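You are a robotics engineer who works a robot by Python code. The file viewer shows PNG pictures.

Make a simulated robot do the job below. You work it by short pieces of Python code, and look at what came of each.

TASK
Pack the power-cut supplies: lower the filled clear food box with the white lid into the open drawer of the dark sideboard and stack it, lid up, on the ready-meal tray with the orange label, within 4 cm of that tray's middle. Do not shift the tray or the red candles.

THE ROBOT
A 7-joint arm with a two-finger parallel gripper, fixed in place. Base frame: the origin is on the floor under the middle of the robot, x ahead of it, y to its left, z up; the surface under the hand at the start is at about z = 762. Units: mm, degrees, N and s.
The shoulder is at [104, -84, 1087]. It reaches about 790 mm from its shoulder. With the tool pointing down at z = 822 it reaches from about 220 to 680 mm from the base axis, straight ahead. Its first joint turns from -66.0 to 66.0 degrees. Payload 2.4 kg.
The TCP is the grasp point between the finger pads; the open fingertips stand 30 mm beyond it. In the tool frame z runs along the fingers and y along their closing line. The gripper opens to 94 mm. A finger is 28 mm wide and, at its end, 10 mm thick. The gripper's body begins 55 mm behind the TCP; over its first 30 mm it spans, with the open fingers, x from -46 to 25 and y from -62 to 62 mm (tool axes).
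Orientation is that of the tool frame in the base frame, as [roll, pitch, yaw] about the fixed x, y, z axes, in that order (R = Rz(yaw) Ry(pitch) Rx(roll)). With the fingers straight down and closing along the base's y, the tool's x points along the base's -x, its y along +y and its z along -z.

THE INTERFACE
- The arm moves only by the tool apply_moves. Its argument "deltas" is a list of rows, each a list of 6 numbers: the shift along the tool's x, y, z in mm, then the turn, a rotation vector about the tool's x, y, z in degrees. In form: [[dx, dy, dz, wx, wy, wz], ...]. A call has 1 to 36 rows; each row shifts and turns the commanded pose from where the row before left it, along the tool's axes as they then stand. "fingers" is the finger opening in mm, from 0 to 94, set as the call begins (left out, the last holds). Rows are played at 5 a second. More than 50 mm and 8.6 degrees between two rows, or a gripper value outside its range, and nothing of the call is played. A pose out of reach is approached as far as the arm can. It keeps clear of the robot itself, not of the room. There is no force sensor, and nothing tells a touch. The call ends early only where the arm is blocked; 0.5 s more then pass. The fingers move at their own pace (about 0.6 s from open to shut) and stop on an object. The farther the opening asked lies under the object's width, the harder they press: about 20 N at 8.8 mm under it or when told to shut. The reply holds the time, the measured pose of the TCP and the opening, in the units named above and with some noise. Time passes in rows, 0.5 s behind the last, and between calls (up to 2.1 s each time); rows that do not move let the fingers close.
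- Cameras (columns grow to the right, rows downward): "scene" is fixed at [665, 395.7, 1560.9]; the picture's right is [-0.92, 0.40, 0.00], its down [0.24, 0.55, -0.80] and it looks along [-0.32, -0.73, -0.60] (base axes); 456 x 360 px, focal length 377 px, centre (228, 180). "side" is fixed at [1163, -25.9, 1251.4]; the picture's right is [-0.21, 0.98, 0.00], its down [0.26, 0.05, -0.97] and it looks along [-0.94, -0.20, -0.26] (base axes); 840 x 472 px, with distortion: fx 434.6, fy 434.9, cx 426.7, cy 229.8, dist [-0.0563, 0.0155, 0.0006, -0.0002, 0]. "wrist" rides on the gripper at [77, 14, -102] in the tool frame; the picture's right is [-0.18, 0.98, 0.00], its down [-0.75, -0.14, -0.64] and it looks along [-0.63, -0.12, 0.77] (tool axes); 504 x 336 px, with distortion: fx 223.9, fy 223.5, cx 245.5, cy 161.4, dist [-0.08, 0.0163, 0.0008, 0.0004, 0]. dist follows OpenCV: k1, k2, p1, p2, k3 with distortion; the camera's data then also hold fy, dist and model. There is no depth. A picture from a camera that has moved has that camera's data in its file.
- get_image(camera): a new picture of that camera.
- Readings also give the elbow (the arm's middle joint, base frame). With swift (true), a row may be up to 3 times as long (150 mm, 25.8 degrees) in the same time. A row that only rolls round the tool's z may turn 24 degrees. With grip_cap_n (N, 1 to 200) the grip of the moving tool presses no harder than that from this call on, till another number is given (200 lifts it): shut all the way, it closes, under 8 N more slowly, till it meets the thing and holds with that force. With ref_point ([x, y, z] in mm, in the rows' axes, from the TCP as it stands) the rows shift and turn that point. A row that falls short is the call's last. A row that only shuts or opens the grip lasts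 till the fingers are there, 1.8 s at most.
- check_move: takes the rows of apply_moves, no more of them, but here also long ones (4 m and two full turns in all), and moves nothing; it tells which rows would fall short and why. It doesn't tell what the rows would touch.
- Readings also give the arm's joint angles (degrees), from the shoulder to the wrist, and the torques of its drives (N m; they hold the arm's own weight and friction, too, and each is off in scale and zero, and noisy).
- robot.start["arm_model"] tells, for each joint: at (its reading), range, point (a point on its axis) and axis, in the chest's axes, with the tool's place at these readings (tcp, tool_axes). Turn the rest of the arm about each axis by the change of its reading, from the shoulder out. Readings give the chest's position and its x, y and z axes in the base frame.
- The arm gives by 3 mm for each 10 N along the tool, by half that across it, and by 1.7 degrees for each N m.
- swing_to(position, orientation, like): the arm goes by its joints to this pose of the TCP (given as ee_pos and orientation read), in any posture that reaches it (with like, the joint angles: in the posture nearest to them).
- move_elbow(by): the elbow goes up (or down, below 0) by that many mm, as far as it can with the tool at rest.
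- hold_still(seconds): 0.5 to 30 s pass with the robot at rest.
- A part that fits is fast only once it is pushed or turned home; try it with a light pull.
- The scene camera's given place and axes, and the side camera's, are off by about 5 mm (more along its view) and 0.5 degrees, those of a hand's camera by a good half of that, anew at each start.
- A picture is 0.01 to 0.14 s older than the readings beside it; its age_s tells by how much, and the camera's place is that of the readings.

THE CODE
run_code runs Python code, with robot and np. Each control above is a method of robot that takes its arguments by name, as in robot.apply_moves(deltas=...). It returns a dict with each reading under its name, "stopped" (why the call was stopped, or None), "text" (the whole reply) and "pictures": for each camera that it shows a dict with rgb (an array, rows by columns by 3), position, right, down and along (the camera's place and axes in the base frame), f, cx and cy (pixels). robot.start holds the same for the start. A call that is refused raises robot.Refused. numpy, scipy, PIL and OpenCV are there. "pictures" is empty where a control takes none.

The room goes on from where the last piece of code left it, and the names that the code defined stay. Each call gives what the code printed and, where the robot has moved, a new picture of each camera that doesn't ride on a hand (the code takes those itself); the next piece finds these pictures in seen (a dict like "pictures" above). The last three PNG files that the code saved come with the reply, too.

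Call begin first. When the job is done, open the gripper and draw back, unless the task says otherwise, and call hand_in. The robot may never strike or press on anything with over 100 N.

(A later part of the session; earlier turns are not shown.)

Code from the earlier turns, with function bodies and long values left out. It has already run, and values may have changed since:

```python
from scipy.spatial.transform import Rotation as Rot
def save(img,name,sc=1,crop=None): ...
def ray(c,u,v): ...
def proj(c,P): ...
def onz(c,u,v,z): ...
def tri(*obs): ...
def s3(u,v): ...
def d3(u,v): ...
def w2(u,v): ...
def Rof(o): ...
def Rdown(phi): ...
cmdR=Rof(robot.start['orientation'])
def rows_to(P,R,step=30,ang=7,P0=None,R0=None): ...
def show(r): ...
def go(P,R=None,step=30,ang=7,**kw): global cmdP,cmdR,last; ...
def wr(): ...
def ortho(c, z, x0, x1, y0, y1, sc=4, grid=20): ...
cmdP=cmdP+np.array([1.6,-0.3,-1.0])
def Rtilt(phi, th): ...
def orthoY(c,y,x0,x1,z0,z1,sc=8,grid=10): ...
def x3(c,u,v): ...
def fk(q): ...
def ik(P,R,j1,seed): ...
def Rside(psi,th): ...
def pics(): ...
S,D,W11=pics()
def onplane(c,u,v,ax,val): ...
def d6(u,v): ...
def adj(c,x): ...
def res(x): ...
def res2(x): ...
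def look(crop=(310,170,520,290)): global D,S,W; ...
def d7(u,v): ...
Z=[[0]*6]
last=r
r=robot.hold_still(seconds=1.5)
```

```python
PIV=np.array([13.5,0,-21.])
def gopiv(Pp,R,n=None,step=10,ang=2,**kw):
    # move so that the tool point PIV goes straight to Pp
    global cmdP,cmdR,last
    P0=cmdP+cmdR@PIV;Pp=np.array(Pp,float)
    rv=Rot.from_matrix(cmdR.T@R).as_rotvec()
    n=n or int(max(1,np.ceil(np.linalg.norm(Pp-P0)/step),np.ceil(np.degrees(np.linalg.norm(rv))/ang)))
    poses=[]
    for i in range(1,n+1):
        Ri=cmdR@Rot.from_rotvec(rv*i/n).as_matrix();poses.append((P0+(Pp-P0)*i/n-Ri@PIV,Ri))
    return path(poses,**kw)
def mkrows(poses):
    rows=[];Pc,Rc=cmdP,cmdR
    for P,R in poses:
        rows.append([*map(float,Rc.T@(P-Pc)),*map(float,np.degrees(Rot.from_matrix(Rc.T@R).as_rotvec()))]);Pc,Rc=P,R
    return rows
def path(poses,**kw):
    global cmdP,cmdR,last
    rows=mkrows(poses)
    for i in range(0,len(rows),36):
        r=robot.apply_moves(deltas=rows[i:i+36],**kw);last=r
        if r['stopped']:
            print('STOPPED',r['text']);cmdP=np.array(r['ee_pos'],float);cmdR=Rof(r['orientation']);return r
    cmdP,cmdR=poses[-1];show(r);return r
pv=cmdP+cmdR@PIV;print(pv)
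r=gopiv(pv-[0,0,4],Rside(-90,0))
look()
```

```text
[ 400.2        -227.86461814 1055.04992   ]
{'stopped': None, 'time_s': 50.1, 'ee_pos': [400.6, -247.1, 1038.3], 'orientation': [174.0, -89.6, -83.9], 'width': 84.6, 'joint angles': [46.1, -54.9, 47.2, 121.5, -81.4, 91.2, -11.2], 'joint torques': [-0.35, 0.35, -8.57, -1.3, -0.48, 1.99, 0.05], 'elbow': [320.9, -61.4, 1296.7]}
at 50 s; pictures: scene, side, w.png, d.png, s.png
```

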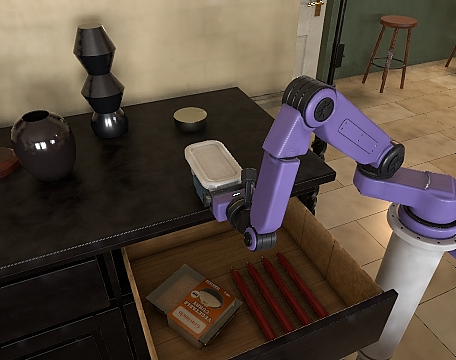

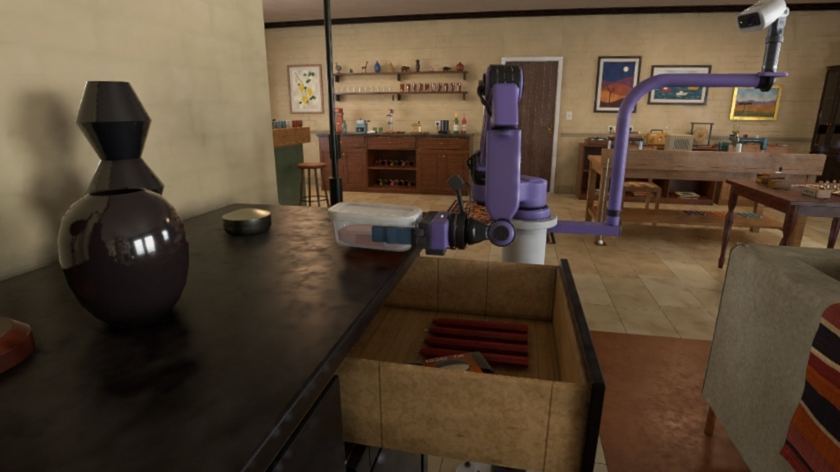

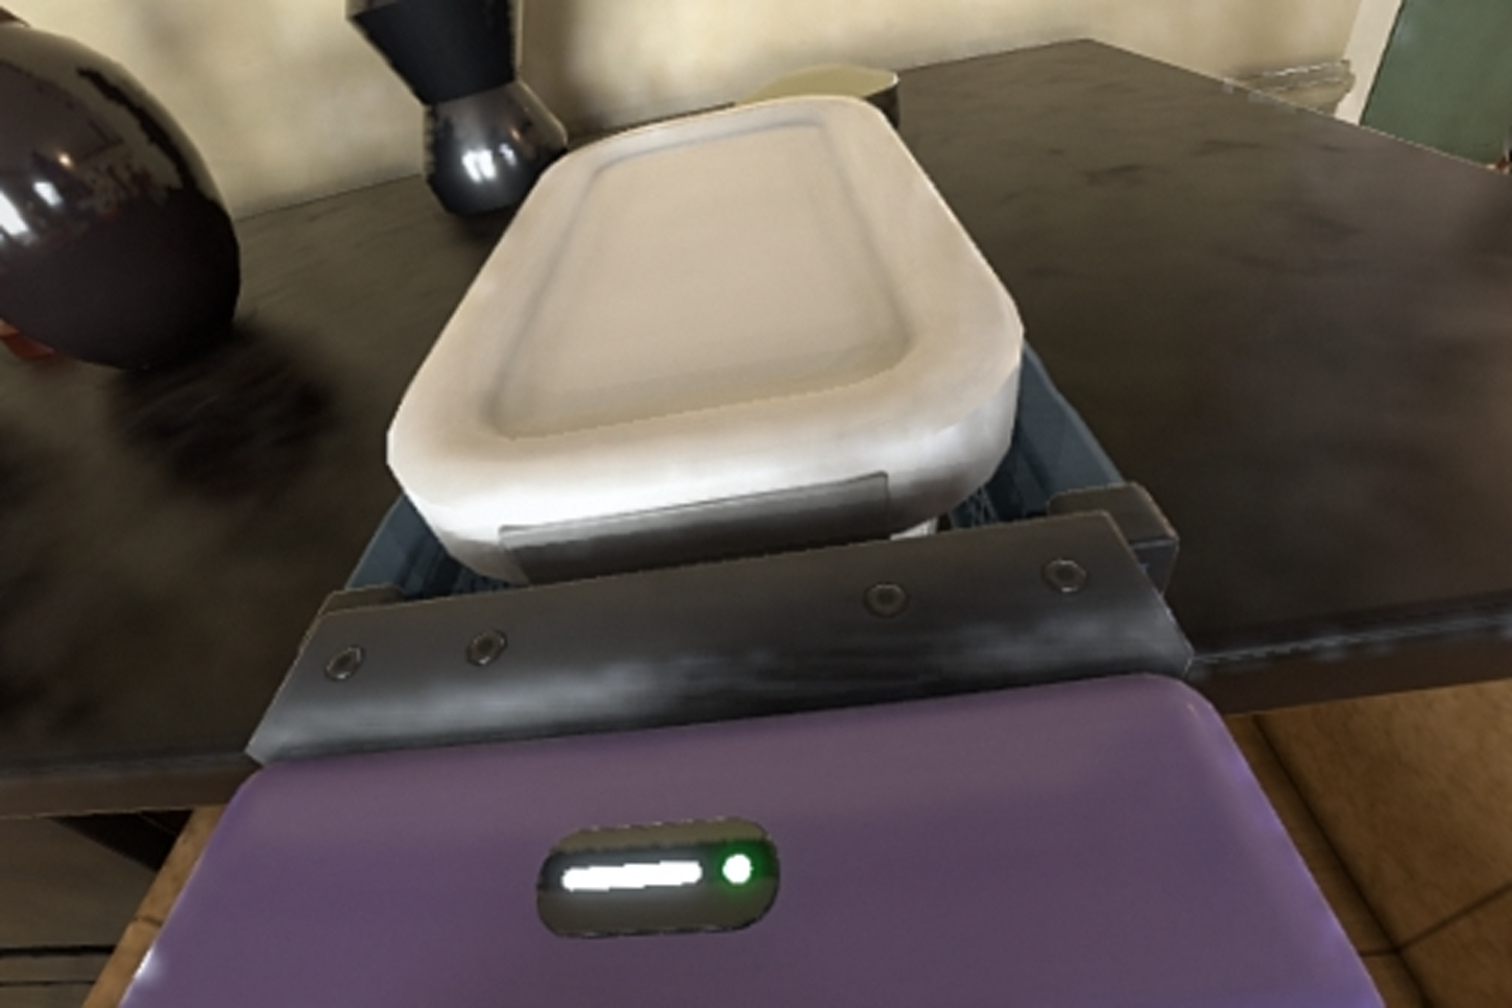

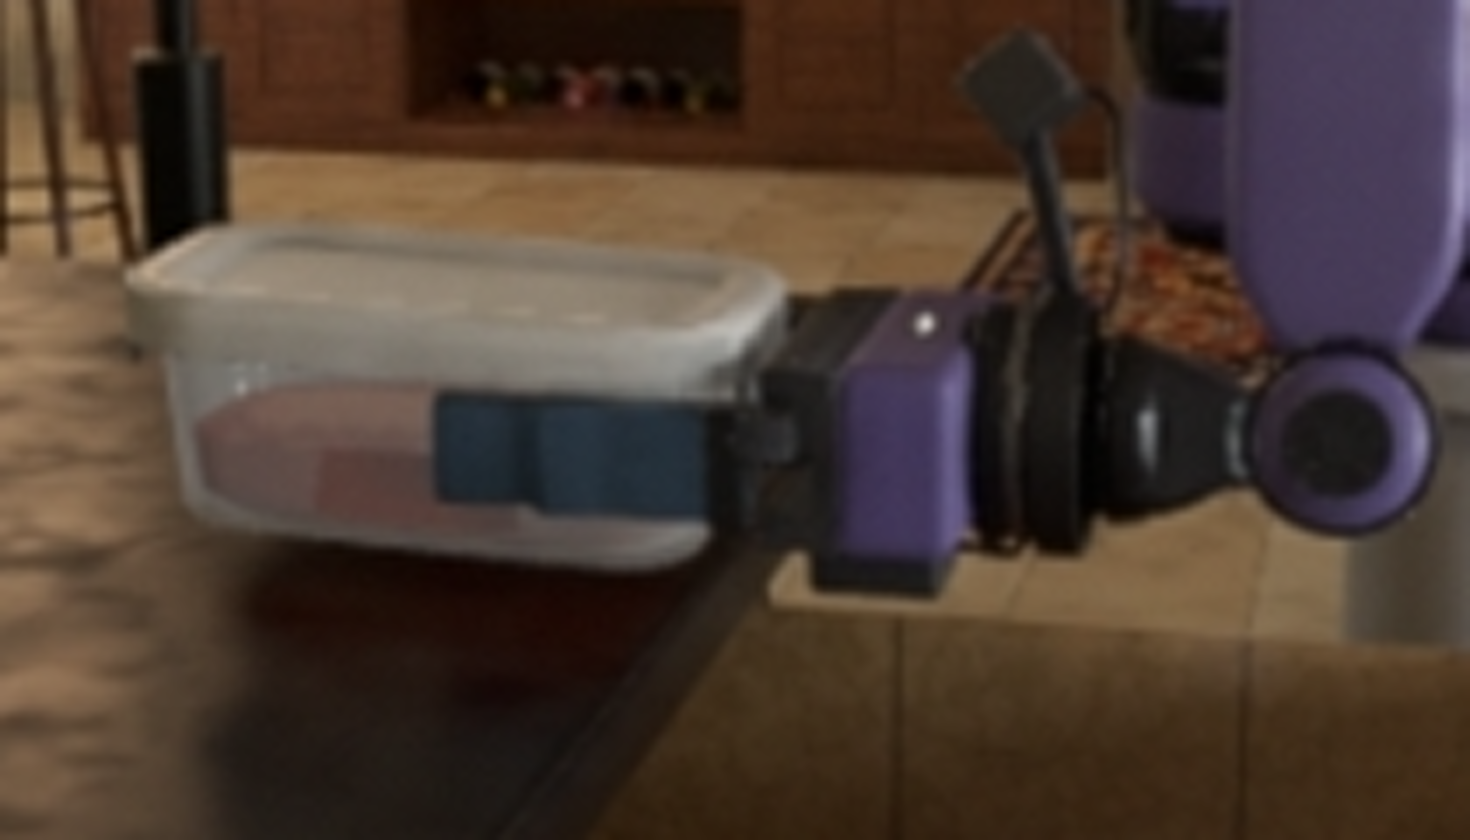

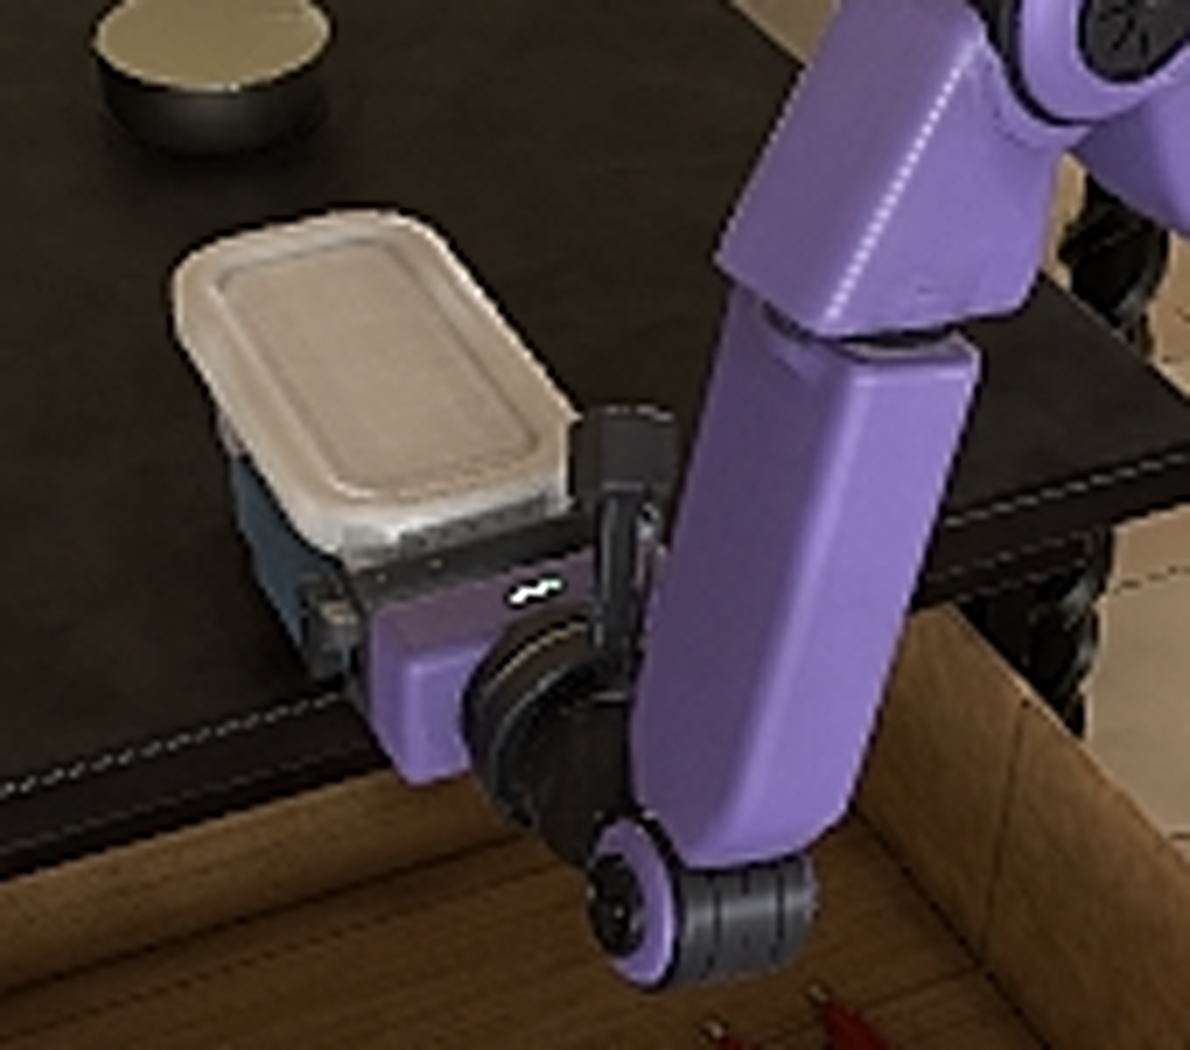

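```python
Wh=W
r=go(cmdP+[0,0,35],step=6)
r=robot.hold_still(seconds=3);show(r)
look()
BT=np.array([-36,0,40.])  # box bottom centre in the tool frame
def poseB(B,psi,th):
    R=Rside(psi,th);return np.array(B,float)-R@BT,R
def seg(a,b,n):
    a=np.array(a,float);b=np.array(b,float);out=[]
    for i in range(1,n+1):
        t=i/n;t=t*t*(3-2*t)*0.6+0.4*t
        v=a+(b-a)*t;out.append(poseB(v[:3],v[3],v[4]))
    return out
k0=[*(cmdP+cmdR@BT),-90,0];print(k0)
k1=[470,-150,1036,-60,2];k2=[530,-112,1030,-32,3];k3=[522,-113,930,-25,6];k4=[516,-115,860,-25,8];k5=[516,-134,812,-25,8]
ks=[k0,k1,k2,k3,k4,k5]
poses=sum([seg(a,b,6) for a,b in zip(ks,ks[1:])],[])
print(robot.check_move(deltas=mkrows(poses))['text'])
for k in ks:
    for j1 in (35,50):
        q,c=ik(*poseB(k[:3],k[3],k[4]),j1,np.array([0,-60,60,120,-110,90,0.]));print(q.round(0),round(c,2),fk(q)[2][[3,5]].round(0).tolist())
```

```text
{'stopped': None, 'time_s': 51.5, 'ee_pos': [400.7, -248.6, 1073.0], 'orientation': [132.7, -89.7, -42.6], 'width': 84.6, 'joint angles': [45.8, -54.4, 40.3, 123.4, -81.8, 92.1, -16.3], 'joint torques': [-0.2, 0.14, -7.86, -1.54, -0.59, 1.89, 0.03], 'elbow': [301.3, -66.3, 1326.3]}
{'stopped': None, 'time_s': 54.5, 'ee_pos': [400.7, -248.6, 1073.1], 'orientation': [128.5, -89.7, -38.3], 'width': 84.6, 'joint angles': [45.8, -54.4, 40.3, 123.4, -81.8, 92.2, -16.3], 'joint torques': [-0.16, 0.12, -8.13, -1.66, -0.54, 1.85, 0.01], 'elbow': [301.3, -66.3, 1326.3]}
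[np.float64(400.2), np.float64(-288.8646181385332), np.float64(1036.5499200046784), -90, 0]
every row is in reach
[ 35. -40.  39. 128. -85.  91. -13.] 0.0 [[314.0, -59.0, 1328.0], [400.0, -51.0, 1073.0]]
[ 50. -59.  41. 121. -81.  93. -17.] 0.0 [[295.0, -68.0, 1321.0], [400.0, -51.0, 1073.0]]
[ 35. -64.  36. 132. -91.  88. -12.] 0.0 [[281.0, 16.0, 1338.0], [352.0, 55.0, 1080.0]]
[ 50. -81.  39. 124. -89.  88. -17.] 0.0 [[262.0, 1.0, 1329.0], [352.0, 55.0, 1080.0]]
[  35.  -57.   35.  140. -126.   84.   -4.] 0.0 [[284.0, -6.0, 1344.0], [330.0, 13.0, 1078.0]]
[  50.  -75.   37.  133. -122.   81.   -9.] 0.0 [[262.0, -19.0, 1338.0], [330.0, 13.0, 1078.0]]
[  35.  -52.   57.  139. -138.   96.   11.] 0.0 [[357.0, -1.0, 1257.0], [311.0, -15.0, 991.0]]
[  50.  -71.   56.  133. -134.   90.    6.] 0.0 [[325.0, -9.0, 1260.0], [311.0, -15.0, 991.0]]
[  35.  -52.   71.  131. -138.   99.   15.] 0.0 [[382.0, 5.0, 1187.0], [307.0, -18.0, 929.0]]
[  50.  -71.   70.  126. -135.   93.   11.] 0.0 [[350.0, -1.0, 1195.0], [307.0, -18.0, 929.0]]
[  35.  -46.   82.  124. -143.  102.   15.] 0.0 [[396.0, -19.0, 1135.0], [307.0, -37.0, 881.0]]
[  50.  -67.   80.  119. -139.   96.   12.] 0.0 [[365.0, -19.0, 1144.0], [307.0, -37.0, 881.0]]
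at 55 s; pictures: scene, side, w.png, d.png, s.png
```

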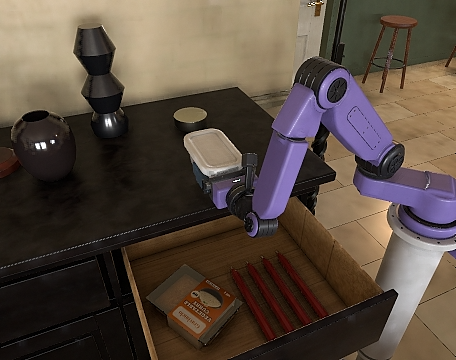

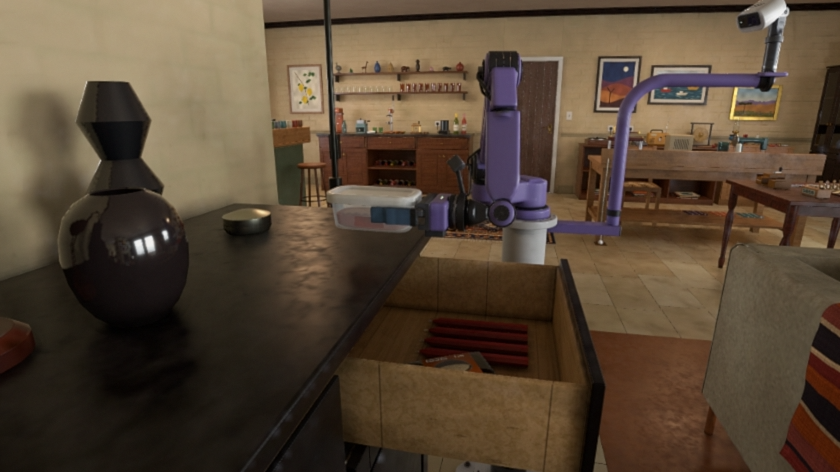

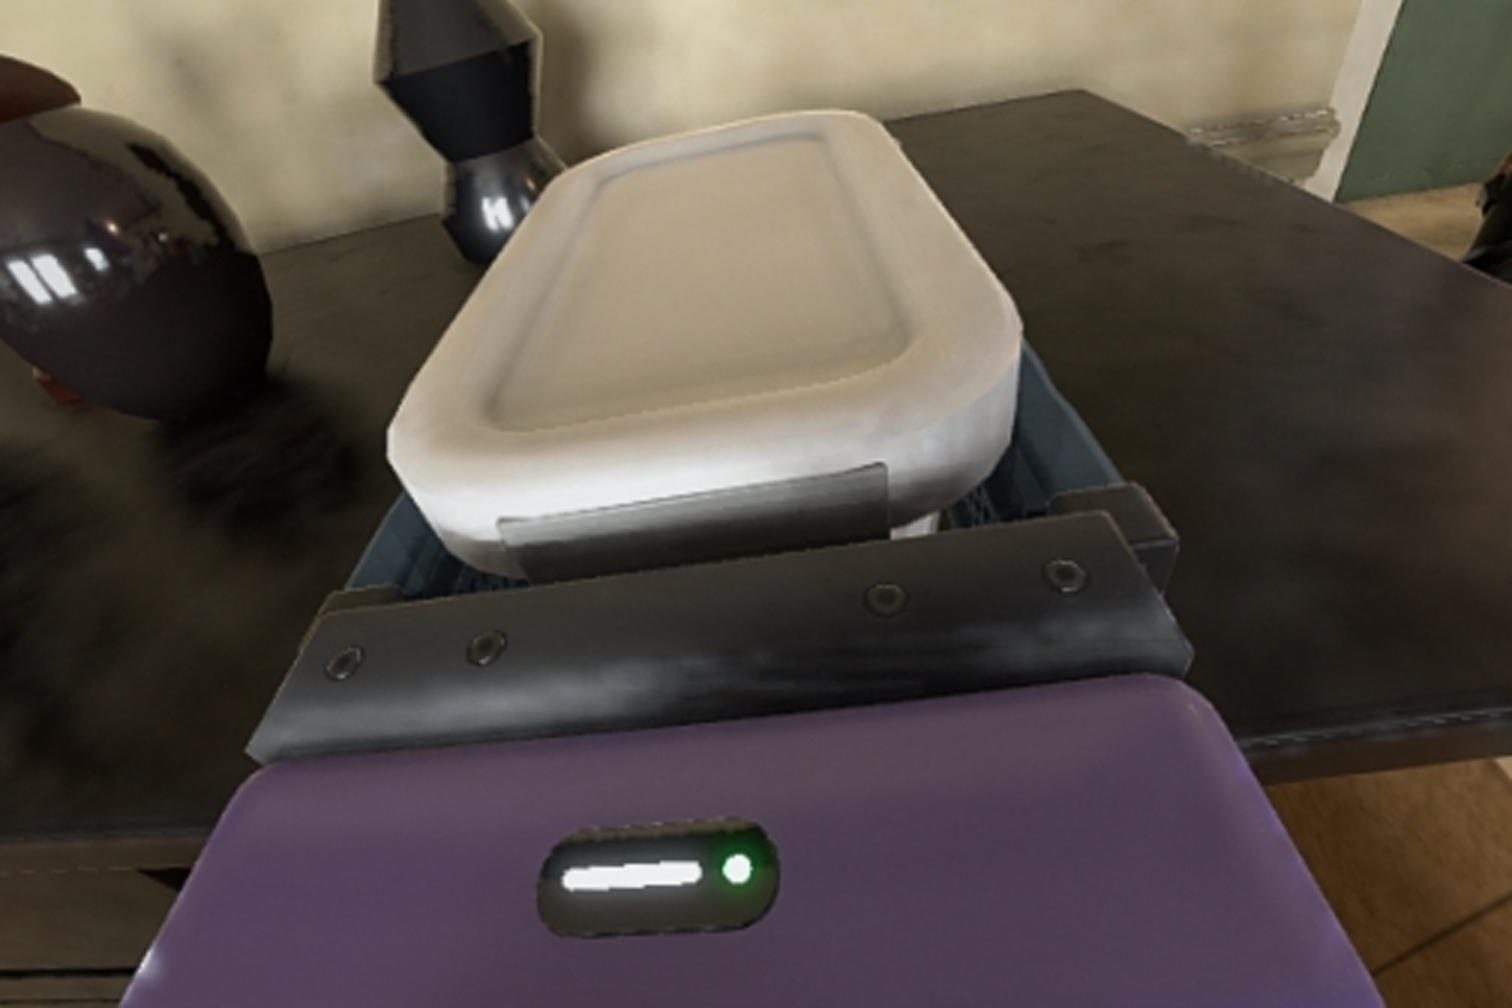

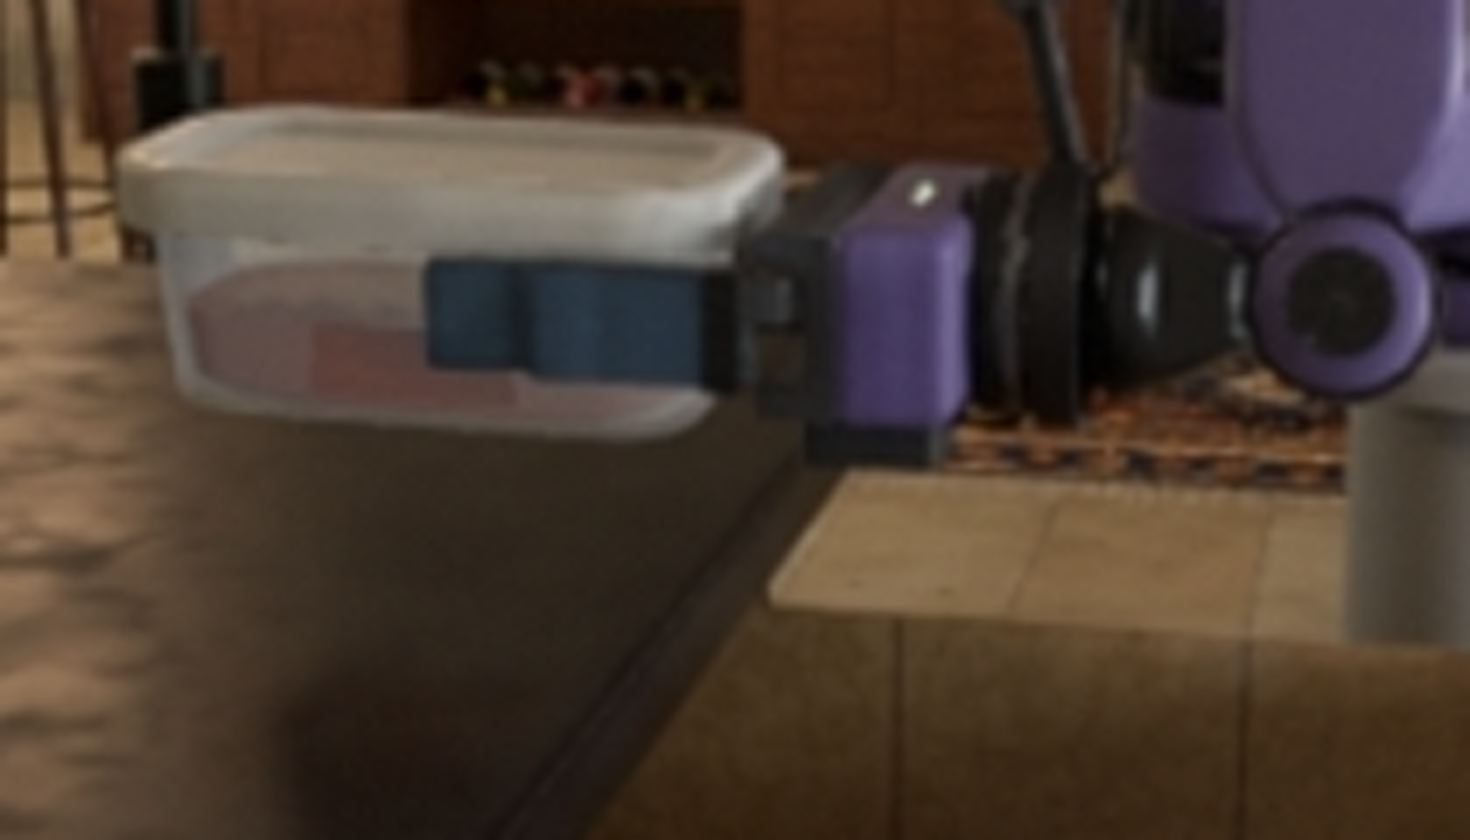

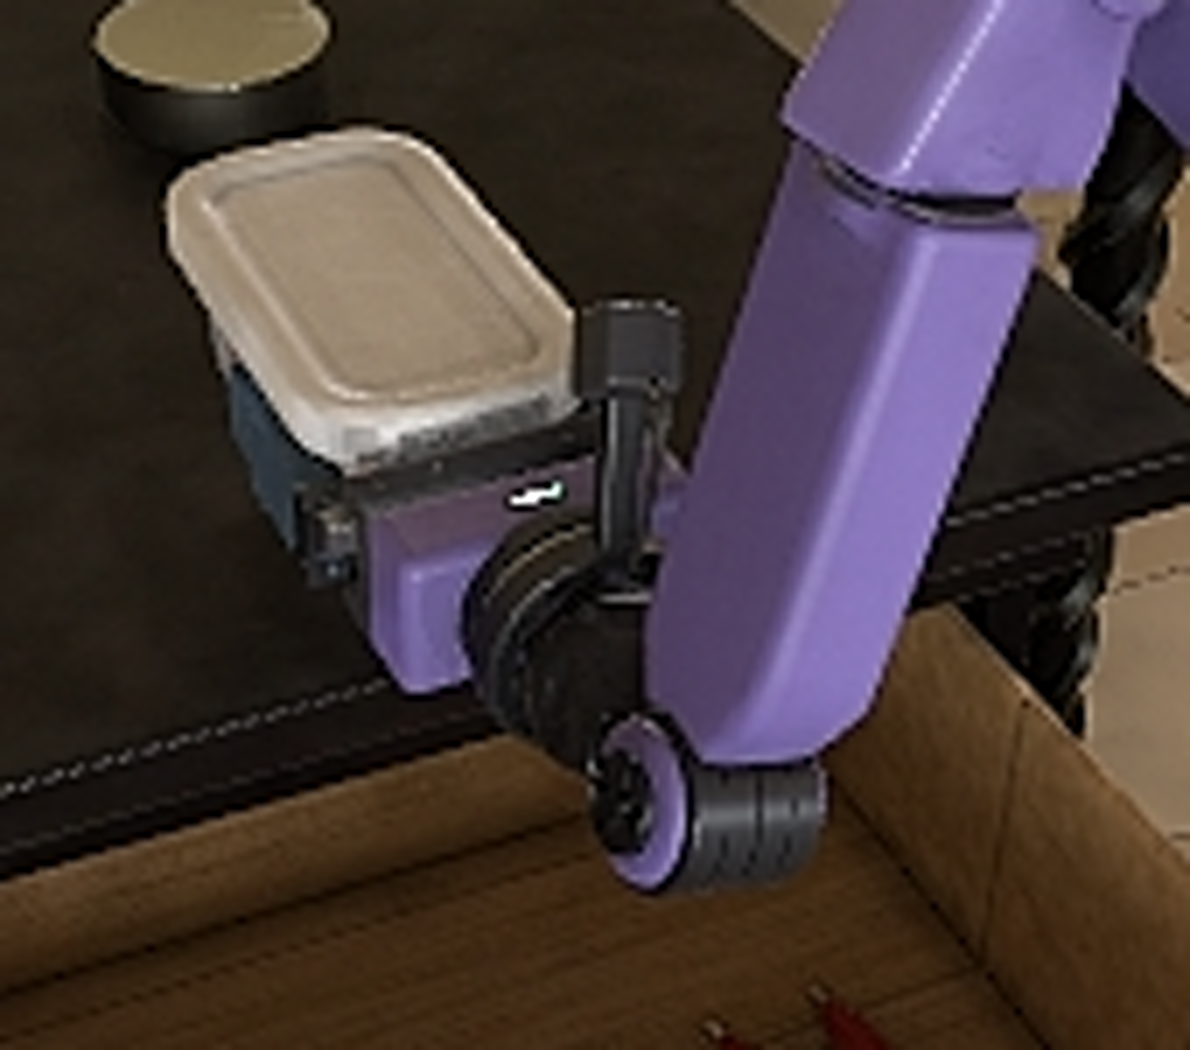

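```python
Wh2=W;Dh2=D
r=robot.hold_still(seconds=8);show(r)
S,D,W=pics()
save(np.vstack([Wh['rgb'][20:210,110:380],Wh2['rgb'][20:210,110:380],W['rgb'][20:210,110:380]]),'w.png',2.5)
save(np.vstack([Dh2['rgb'][175:245,315:460],D['rgb'][175:245,315:460]]),'d.png',8)
```

```text
{'stopped': None, 'time_s': 62.5, 'ee_pos': [400.7, -248.6, 1073.1], 'orientation': [127.9, -89.7, -37.8], 'width': 84.6, 'joint angles': [45.8, -54.4, 40.3, 123.4, -81.8, 92.2, -16.3], 'joint torques': [-0.05, 0.12, -8.23, -1.68, -0.54, 1.86, 0.01], 'elbow': [301.3, -66.3, 1326.3]}
at 63 s; pictures: scene, side, w.png, d.png
```

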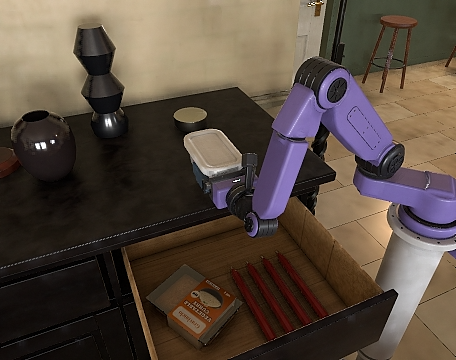

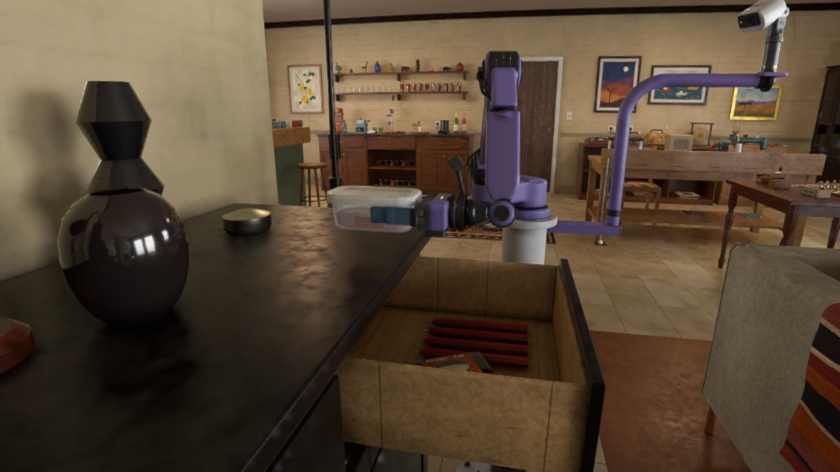

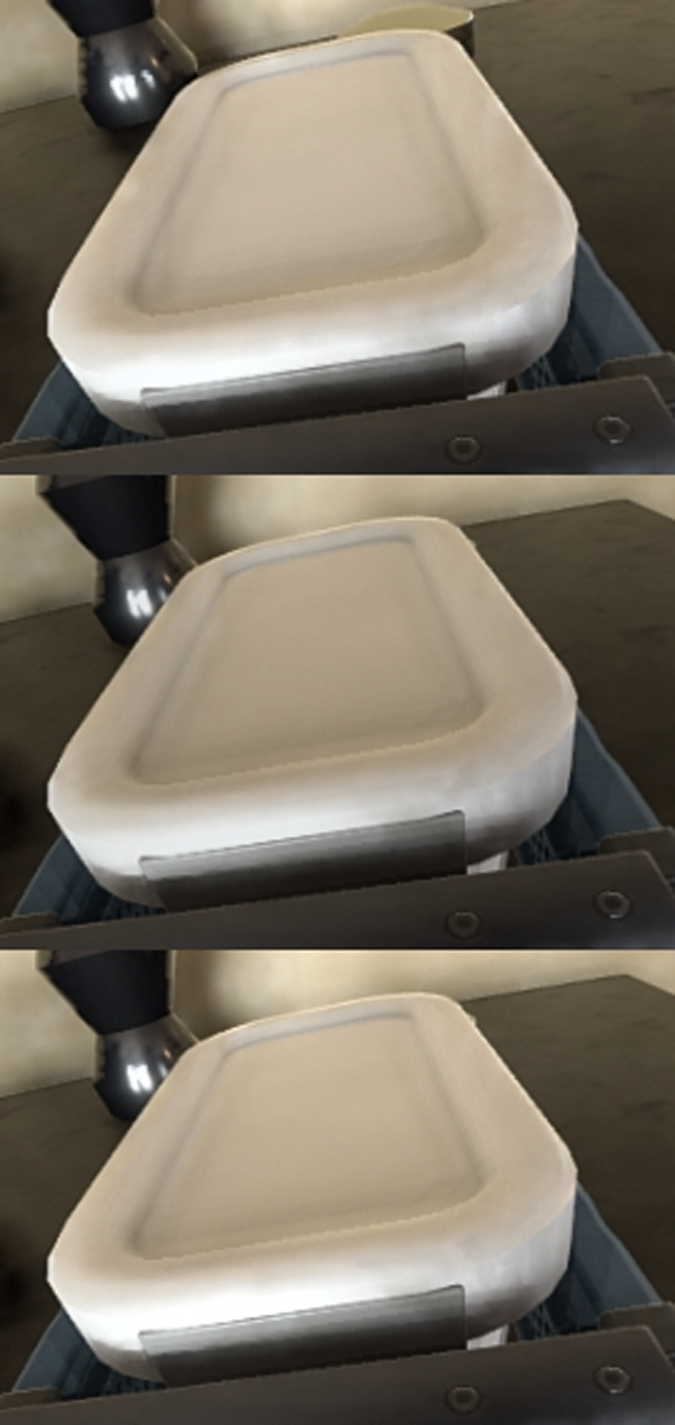

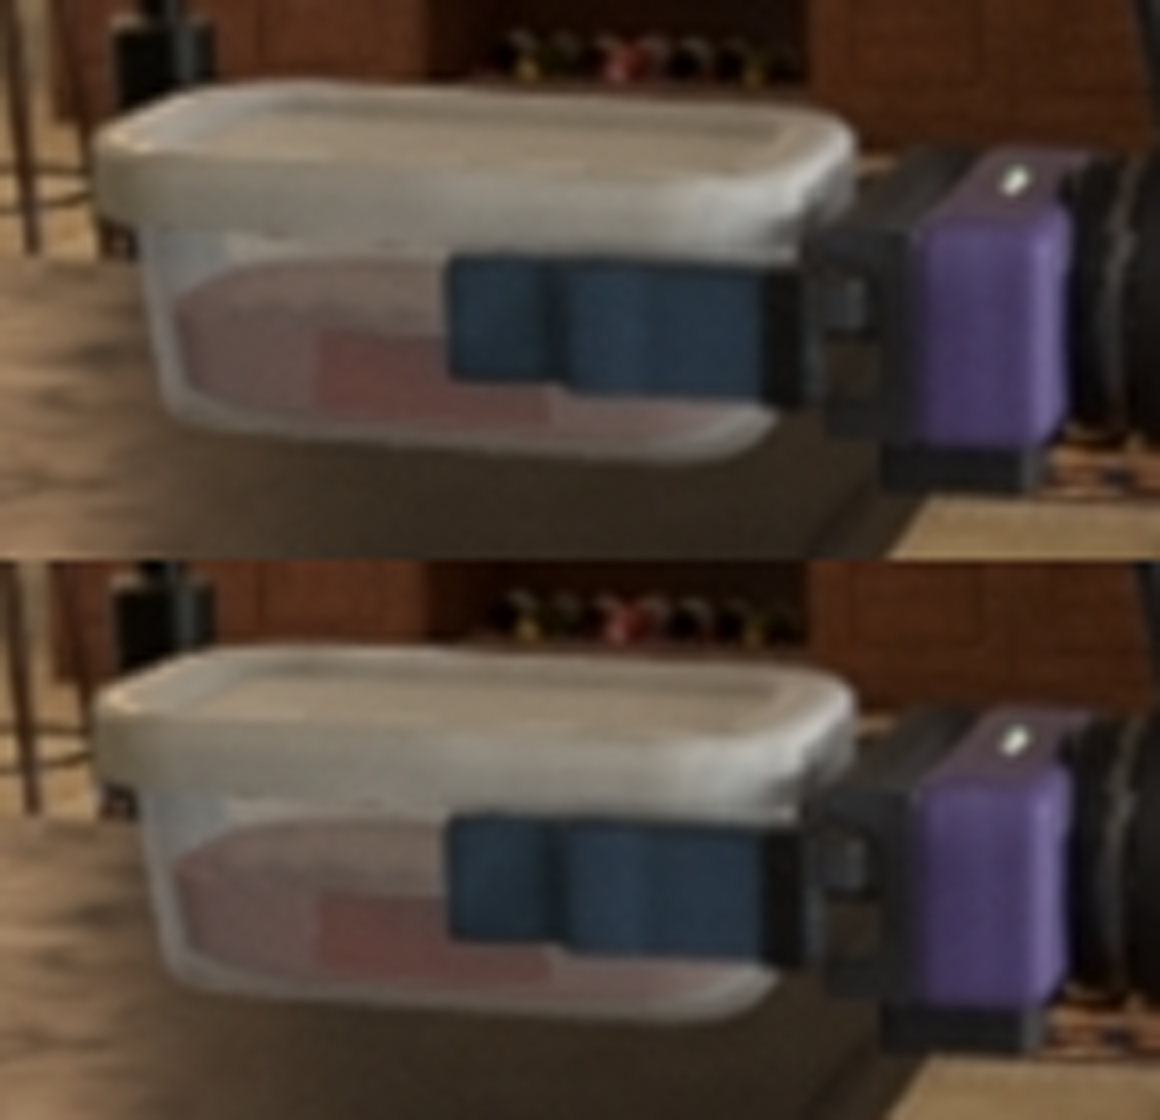

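```python
def d8(u,v): return (D,315+(u+.5)/8-.5,175+(v+.5)/8-.5)
p=np.array(last['ee_pos']);R=Rof(last['orientation'])
for n,(u,v),x in [('bot far',(260,432),430),('bot near',(680,463),430),('rim',(420,243),448.5),('rim',(680,256),448.5),('tipU',(450,255),443),('tipL',(452,378),452)]:
    print(n,(R.T@(onplane(*d8(u,v),0,x)-[0,0,3.7]-p)).round(1))
FE=np.array([-37,0,100.])
def setdown(C,psi,th0,th1,n,b1=0,H=50.5,L=121):
    # C: where the box's far bottom edge rests; box tilt goes th0 -> b1 while the hand goes th0 -> th1
    d=np.array([np.cos(np.radians(psi)),np.sin(np.radians(psi)),0]);out=[]
    for i in range(n+1):
        b=np.radians(th0+(b1-th0)*i/n);th=th0+(th1-th0)*i/n
        pv=np.array(C,float)-d*(L*np.cos(b)-H*np.sin(b))+np.array([0,0,H*np.cos(b)+L*np.sin(b)])
        R=Rside(psi,th);out.append((pv-R@PIV,R))
    return out
SD=setdown([400,-348,998],-90,7,16,12)
for P,R in SD[::4]:print(P.round(1),'underbox',(P+R@[-46,0,-63])[2].round(1)-998,'tip',(P+R@[-13,0,30])[2].round(1)-998)
r=go(SD[0][0]+[0,0,6],SD[0][1],step=5,ang=2)
r=go(SD[0][0],step=2)
Da=robot.get_image(camera='side')['pictures']['side']
r=path(SD[1:7])
Db=robot.get_image(camera='side')['pictures']['side']
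r=path(SD[7:])
S,D,W=pics()
save(np.vstack([c['rgb'][195:262,315:470] for c in (Da,Db,D)]),'d.png',7)
save(W['rgb'],'w.png',3)
```

```text
bot far [-33.7 -29.3  83.7]
bot near [-35.8 -29.5 -17.5]
rim [ 16.9 -47.7  35.9]
rim [ 16.3 -47.8 -23.7]
tipU [ 13.2 -42.2  30.9]
tipL [-12.7 -51.3  28.4]
[ 400.  -253.3 1046.9] underbox 10.899999999999977 tip 32.40000000000009
[ 400.  -249.8 1041.2] underbox 8.899999999999977 tip 25.200000000000045
[ 400.  -246.6 1035.5] underbox 6.899999999999977 tip 18.100000000000023
[ 400.  -243.5 1029.7] underbox 4.899999999999977 tip 11.0
{'stopped': None, 'time_s': 63.8, 'ee_pos': [399.6, -252.5, 1054.7], 'orientation': [179.5, -82.9, -89.6], 'width': 84.6, 'joint angles': [46.3, -53.8, 39.7, 123.3, -80.8, 85.5, -17.0], 'joint torques': [0.14, 0.22, -8.52, -1.92, -0.61, 1.77, -0.03], 'elbow': [299.2, -70.0, 1324.9]}
{'stopped': None, 'time_s': 64.7, 'ee_pos': [399.6, -250.8, 1047.1], 'orientation': [179.8, -83.4, -89.8], 'width': 84.6, 'joint angles': [46.1, -53.8, 41.2, 123.1, -80.8, 85.7, -15.6], 'joint torques': [-0.44, 0.43, -7.79, -1.99, -0.46, 1.43, 0.02], 'elbow': [304.1, -68.2, 1323.8]}
{'stopped': None, 'time_s': 66.2, 'ee_pos': [399.6, -247.2, 1039.2], 'orientation': [179.1, -79.0, -89.1], 'width': 84.4, 'joint angles': [45.8, -53.8, 39.6, 123.6, -79.2, 81.8, -16.9], 'joint torques': [-0.33, 0.36, -7.95, -1.71, -0.44, 1.09, -0.03], 'elbow': [299.5, -69.3, 1327.8]}
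{'stopped': None, 'time_s': 67.5, 'ee_pos': [399.8, -242.8, 1031.3], 'orientation': [179.9, -74.7, -89.8], 'width': 84.4, 'joint angles': [45.6, -53.7, 38.3, 123.9, -77.6, 77.9, -18.1], 'joint torques': [-1.08, 0.12, -6.81, -1.9, -0.31, 0.43, -0.15], 'elbow': [291.6, -65.1, 1333.3]}
at 68 s; pictures: scene, side, d.png, w.png
```

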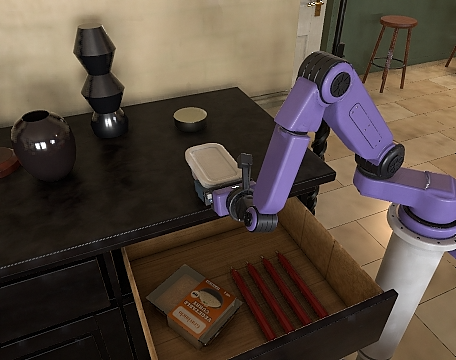

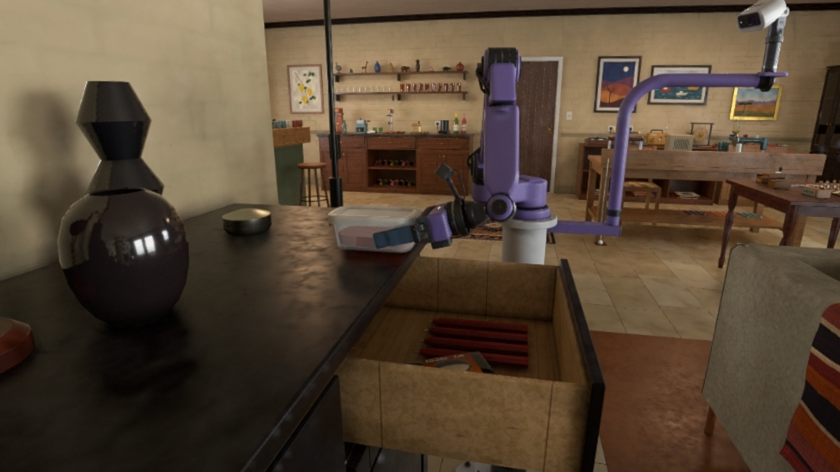

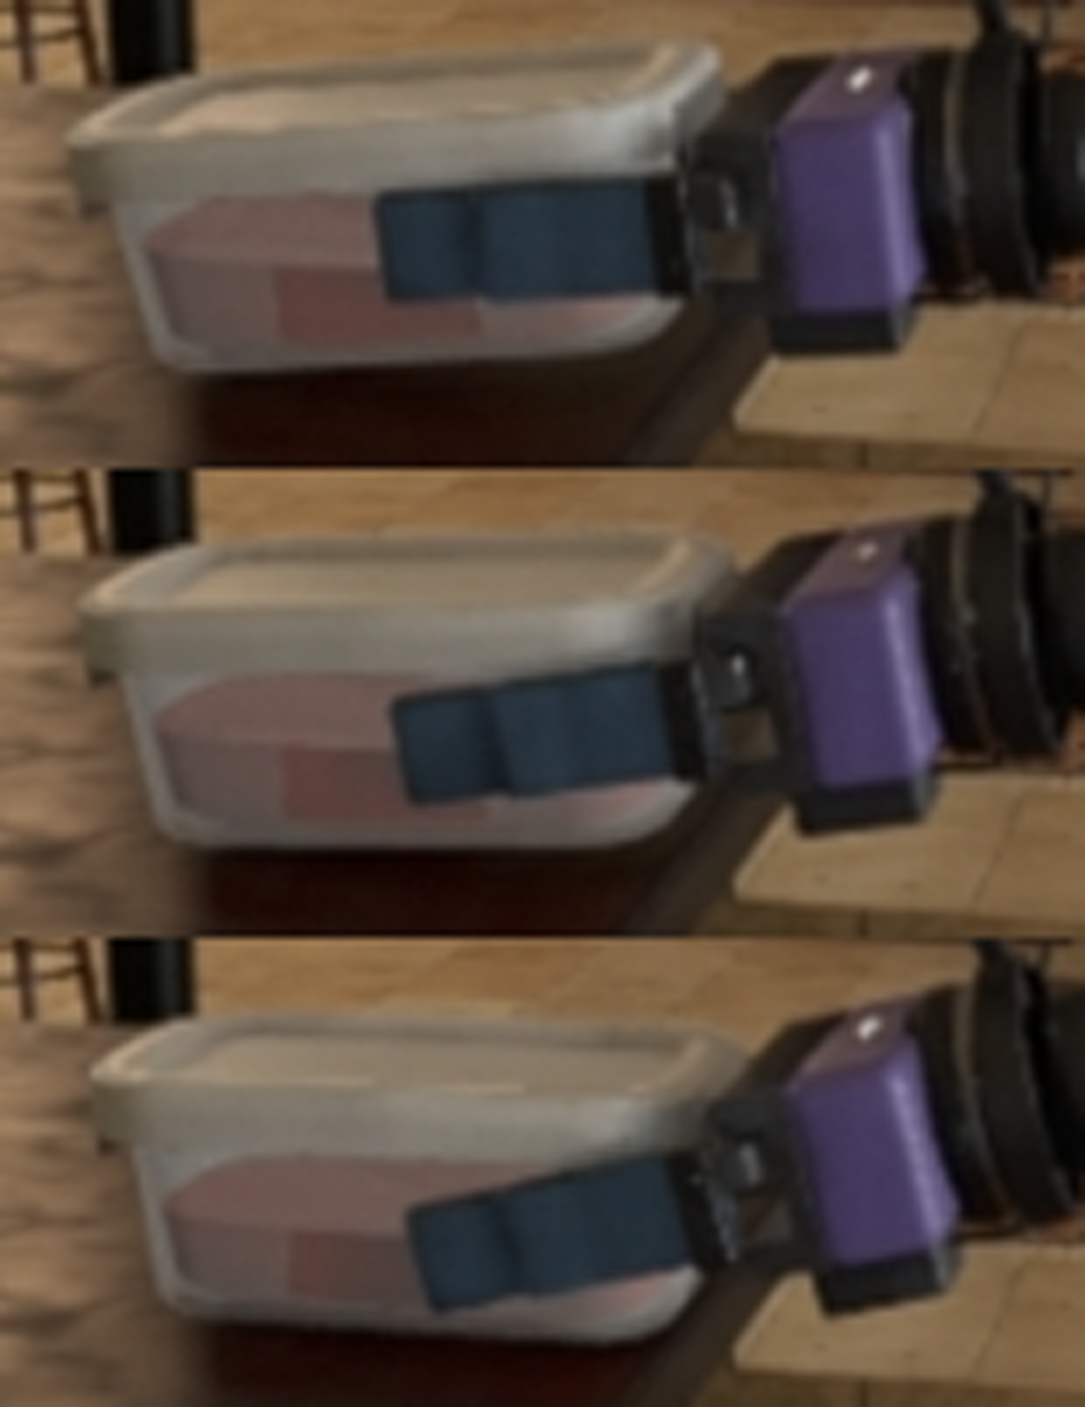

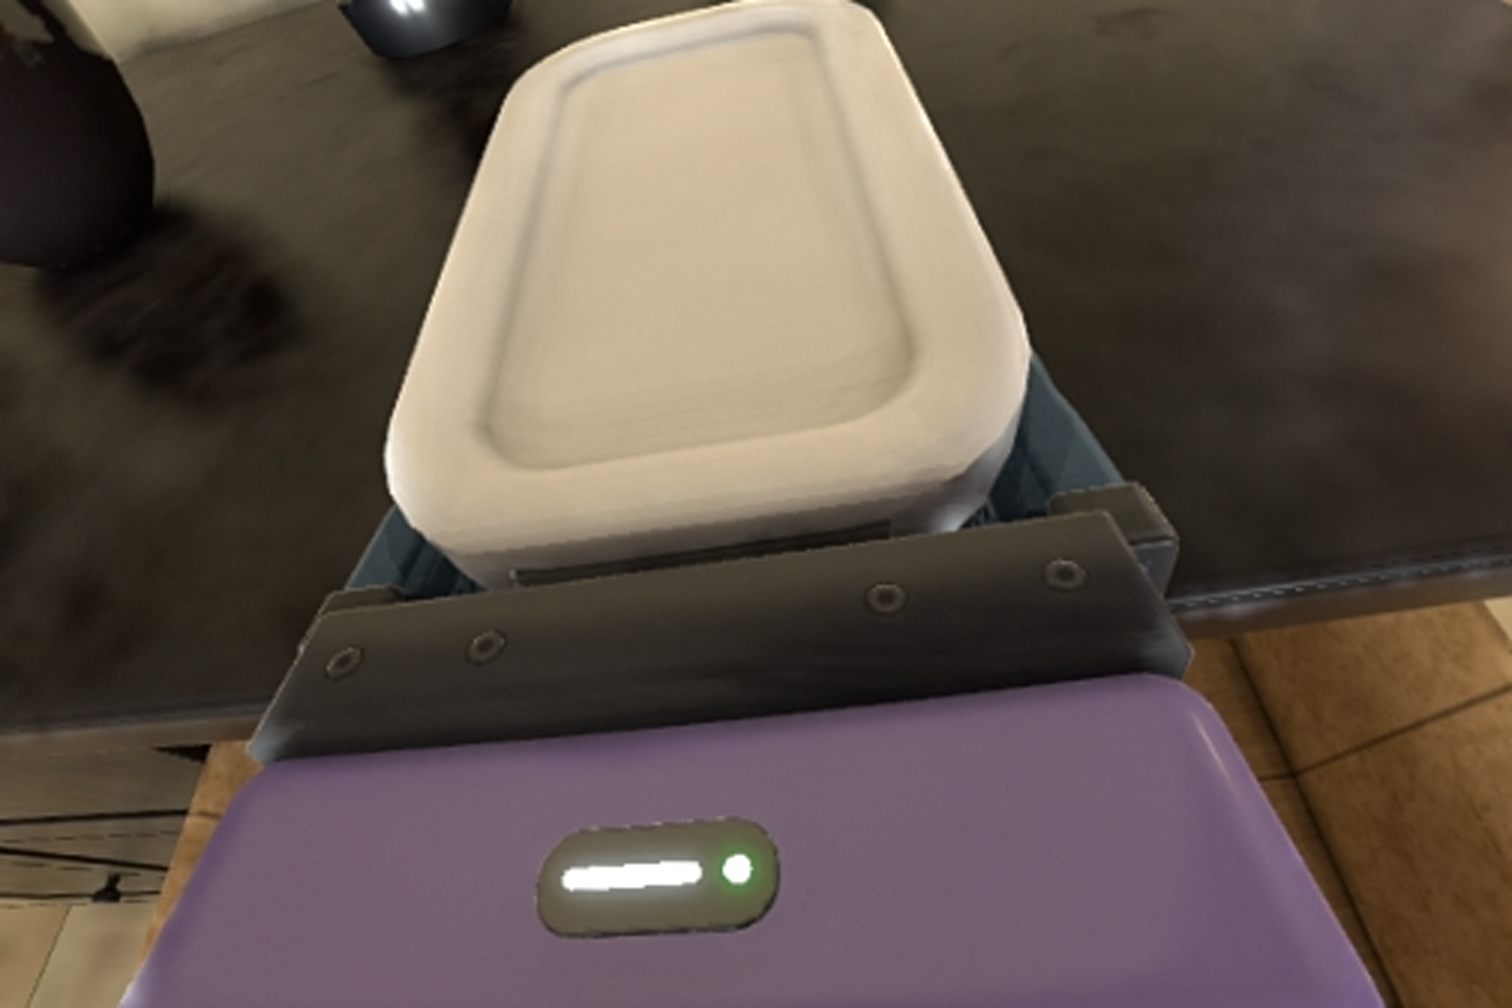

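```python
Wflat=W
r=path(SD[-2::-1])
pv=cmdP+cmdR@PIV
r=gopiv(pv+[0,0,3],Rside(-90,0),ang=1.5)
r=go(cmdP+[0,0,15],step=4)
r=robot.hold_still(seconds=3);show(r)
look()
```

```text
{'stopped': None, 'time_s': 70.2, 'ee_pos': [398.7, -252.1, 1047.8], 'orientation': [179.3, -82.7, -89.3], 'width': 84.4, 'joint angles': [45.7, -53.2, 40.5, 123.7, -80.9, 85.0, -15.8], 'joint torques': [-0.62, 0.36, -7.94, -1.85, -0.43, 1.92, -0.02], 'elbow': [300.4, -68.6, 1323.8]}
{'stopped': None, 'time_s': 71.5, 'ee_pos': [399.5, -254.0, 1052.8], 'orientation': [153.4, -89.8, -63.4], 'width': 84.4, 'joint angles': [45.4, -52.8, 44.4, 122.8, -82.8, 91.4, -12.8], 'joint torques': [0.4, 0.47, -8.76, -1.56, -0.52, 1.93, 0.03], 'elbow': [317.2, -65.1, 1309.8]}
{'stopped': None, 'time_s': 72.6, 'ee_pos': [399.1, -254.1, 1067.0], 'orientation': [91.9, -89.6, -1.8], 'width': 84.4, 'joint angles': [45.3, -52.6, 41.5, 123.6, -83.0, 91.9, -15.2], 'joint torques': [-0.21, 0.22, -7.94, -1.51, -0.52, 1.91, 0.02], 'elbow': [306.2, -68.9, 1321.5]}
{'stopped': None, 'time_s': 75.6, 'ee_pos': [399.1, -254.0, 1066.8], 'orientation': [88.6, -89.7, 1.5], 'width': 84.4, 'joint angles': [45.3, -52.6, 41.5, 123.5, -83.0, 91.9, -15.1], 'joint torques': [-0.01, 0.08, -8.21, -1.6, -0.5, 1.86, 0.02], 'elbow': [307.1, -67.8, 1320.0]}
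at 76 s; pictures: scene, side, w.png, d.png, s.png
```

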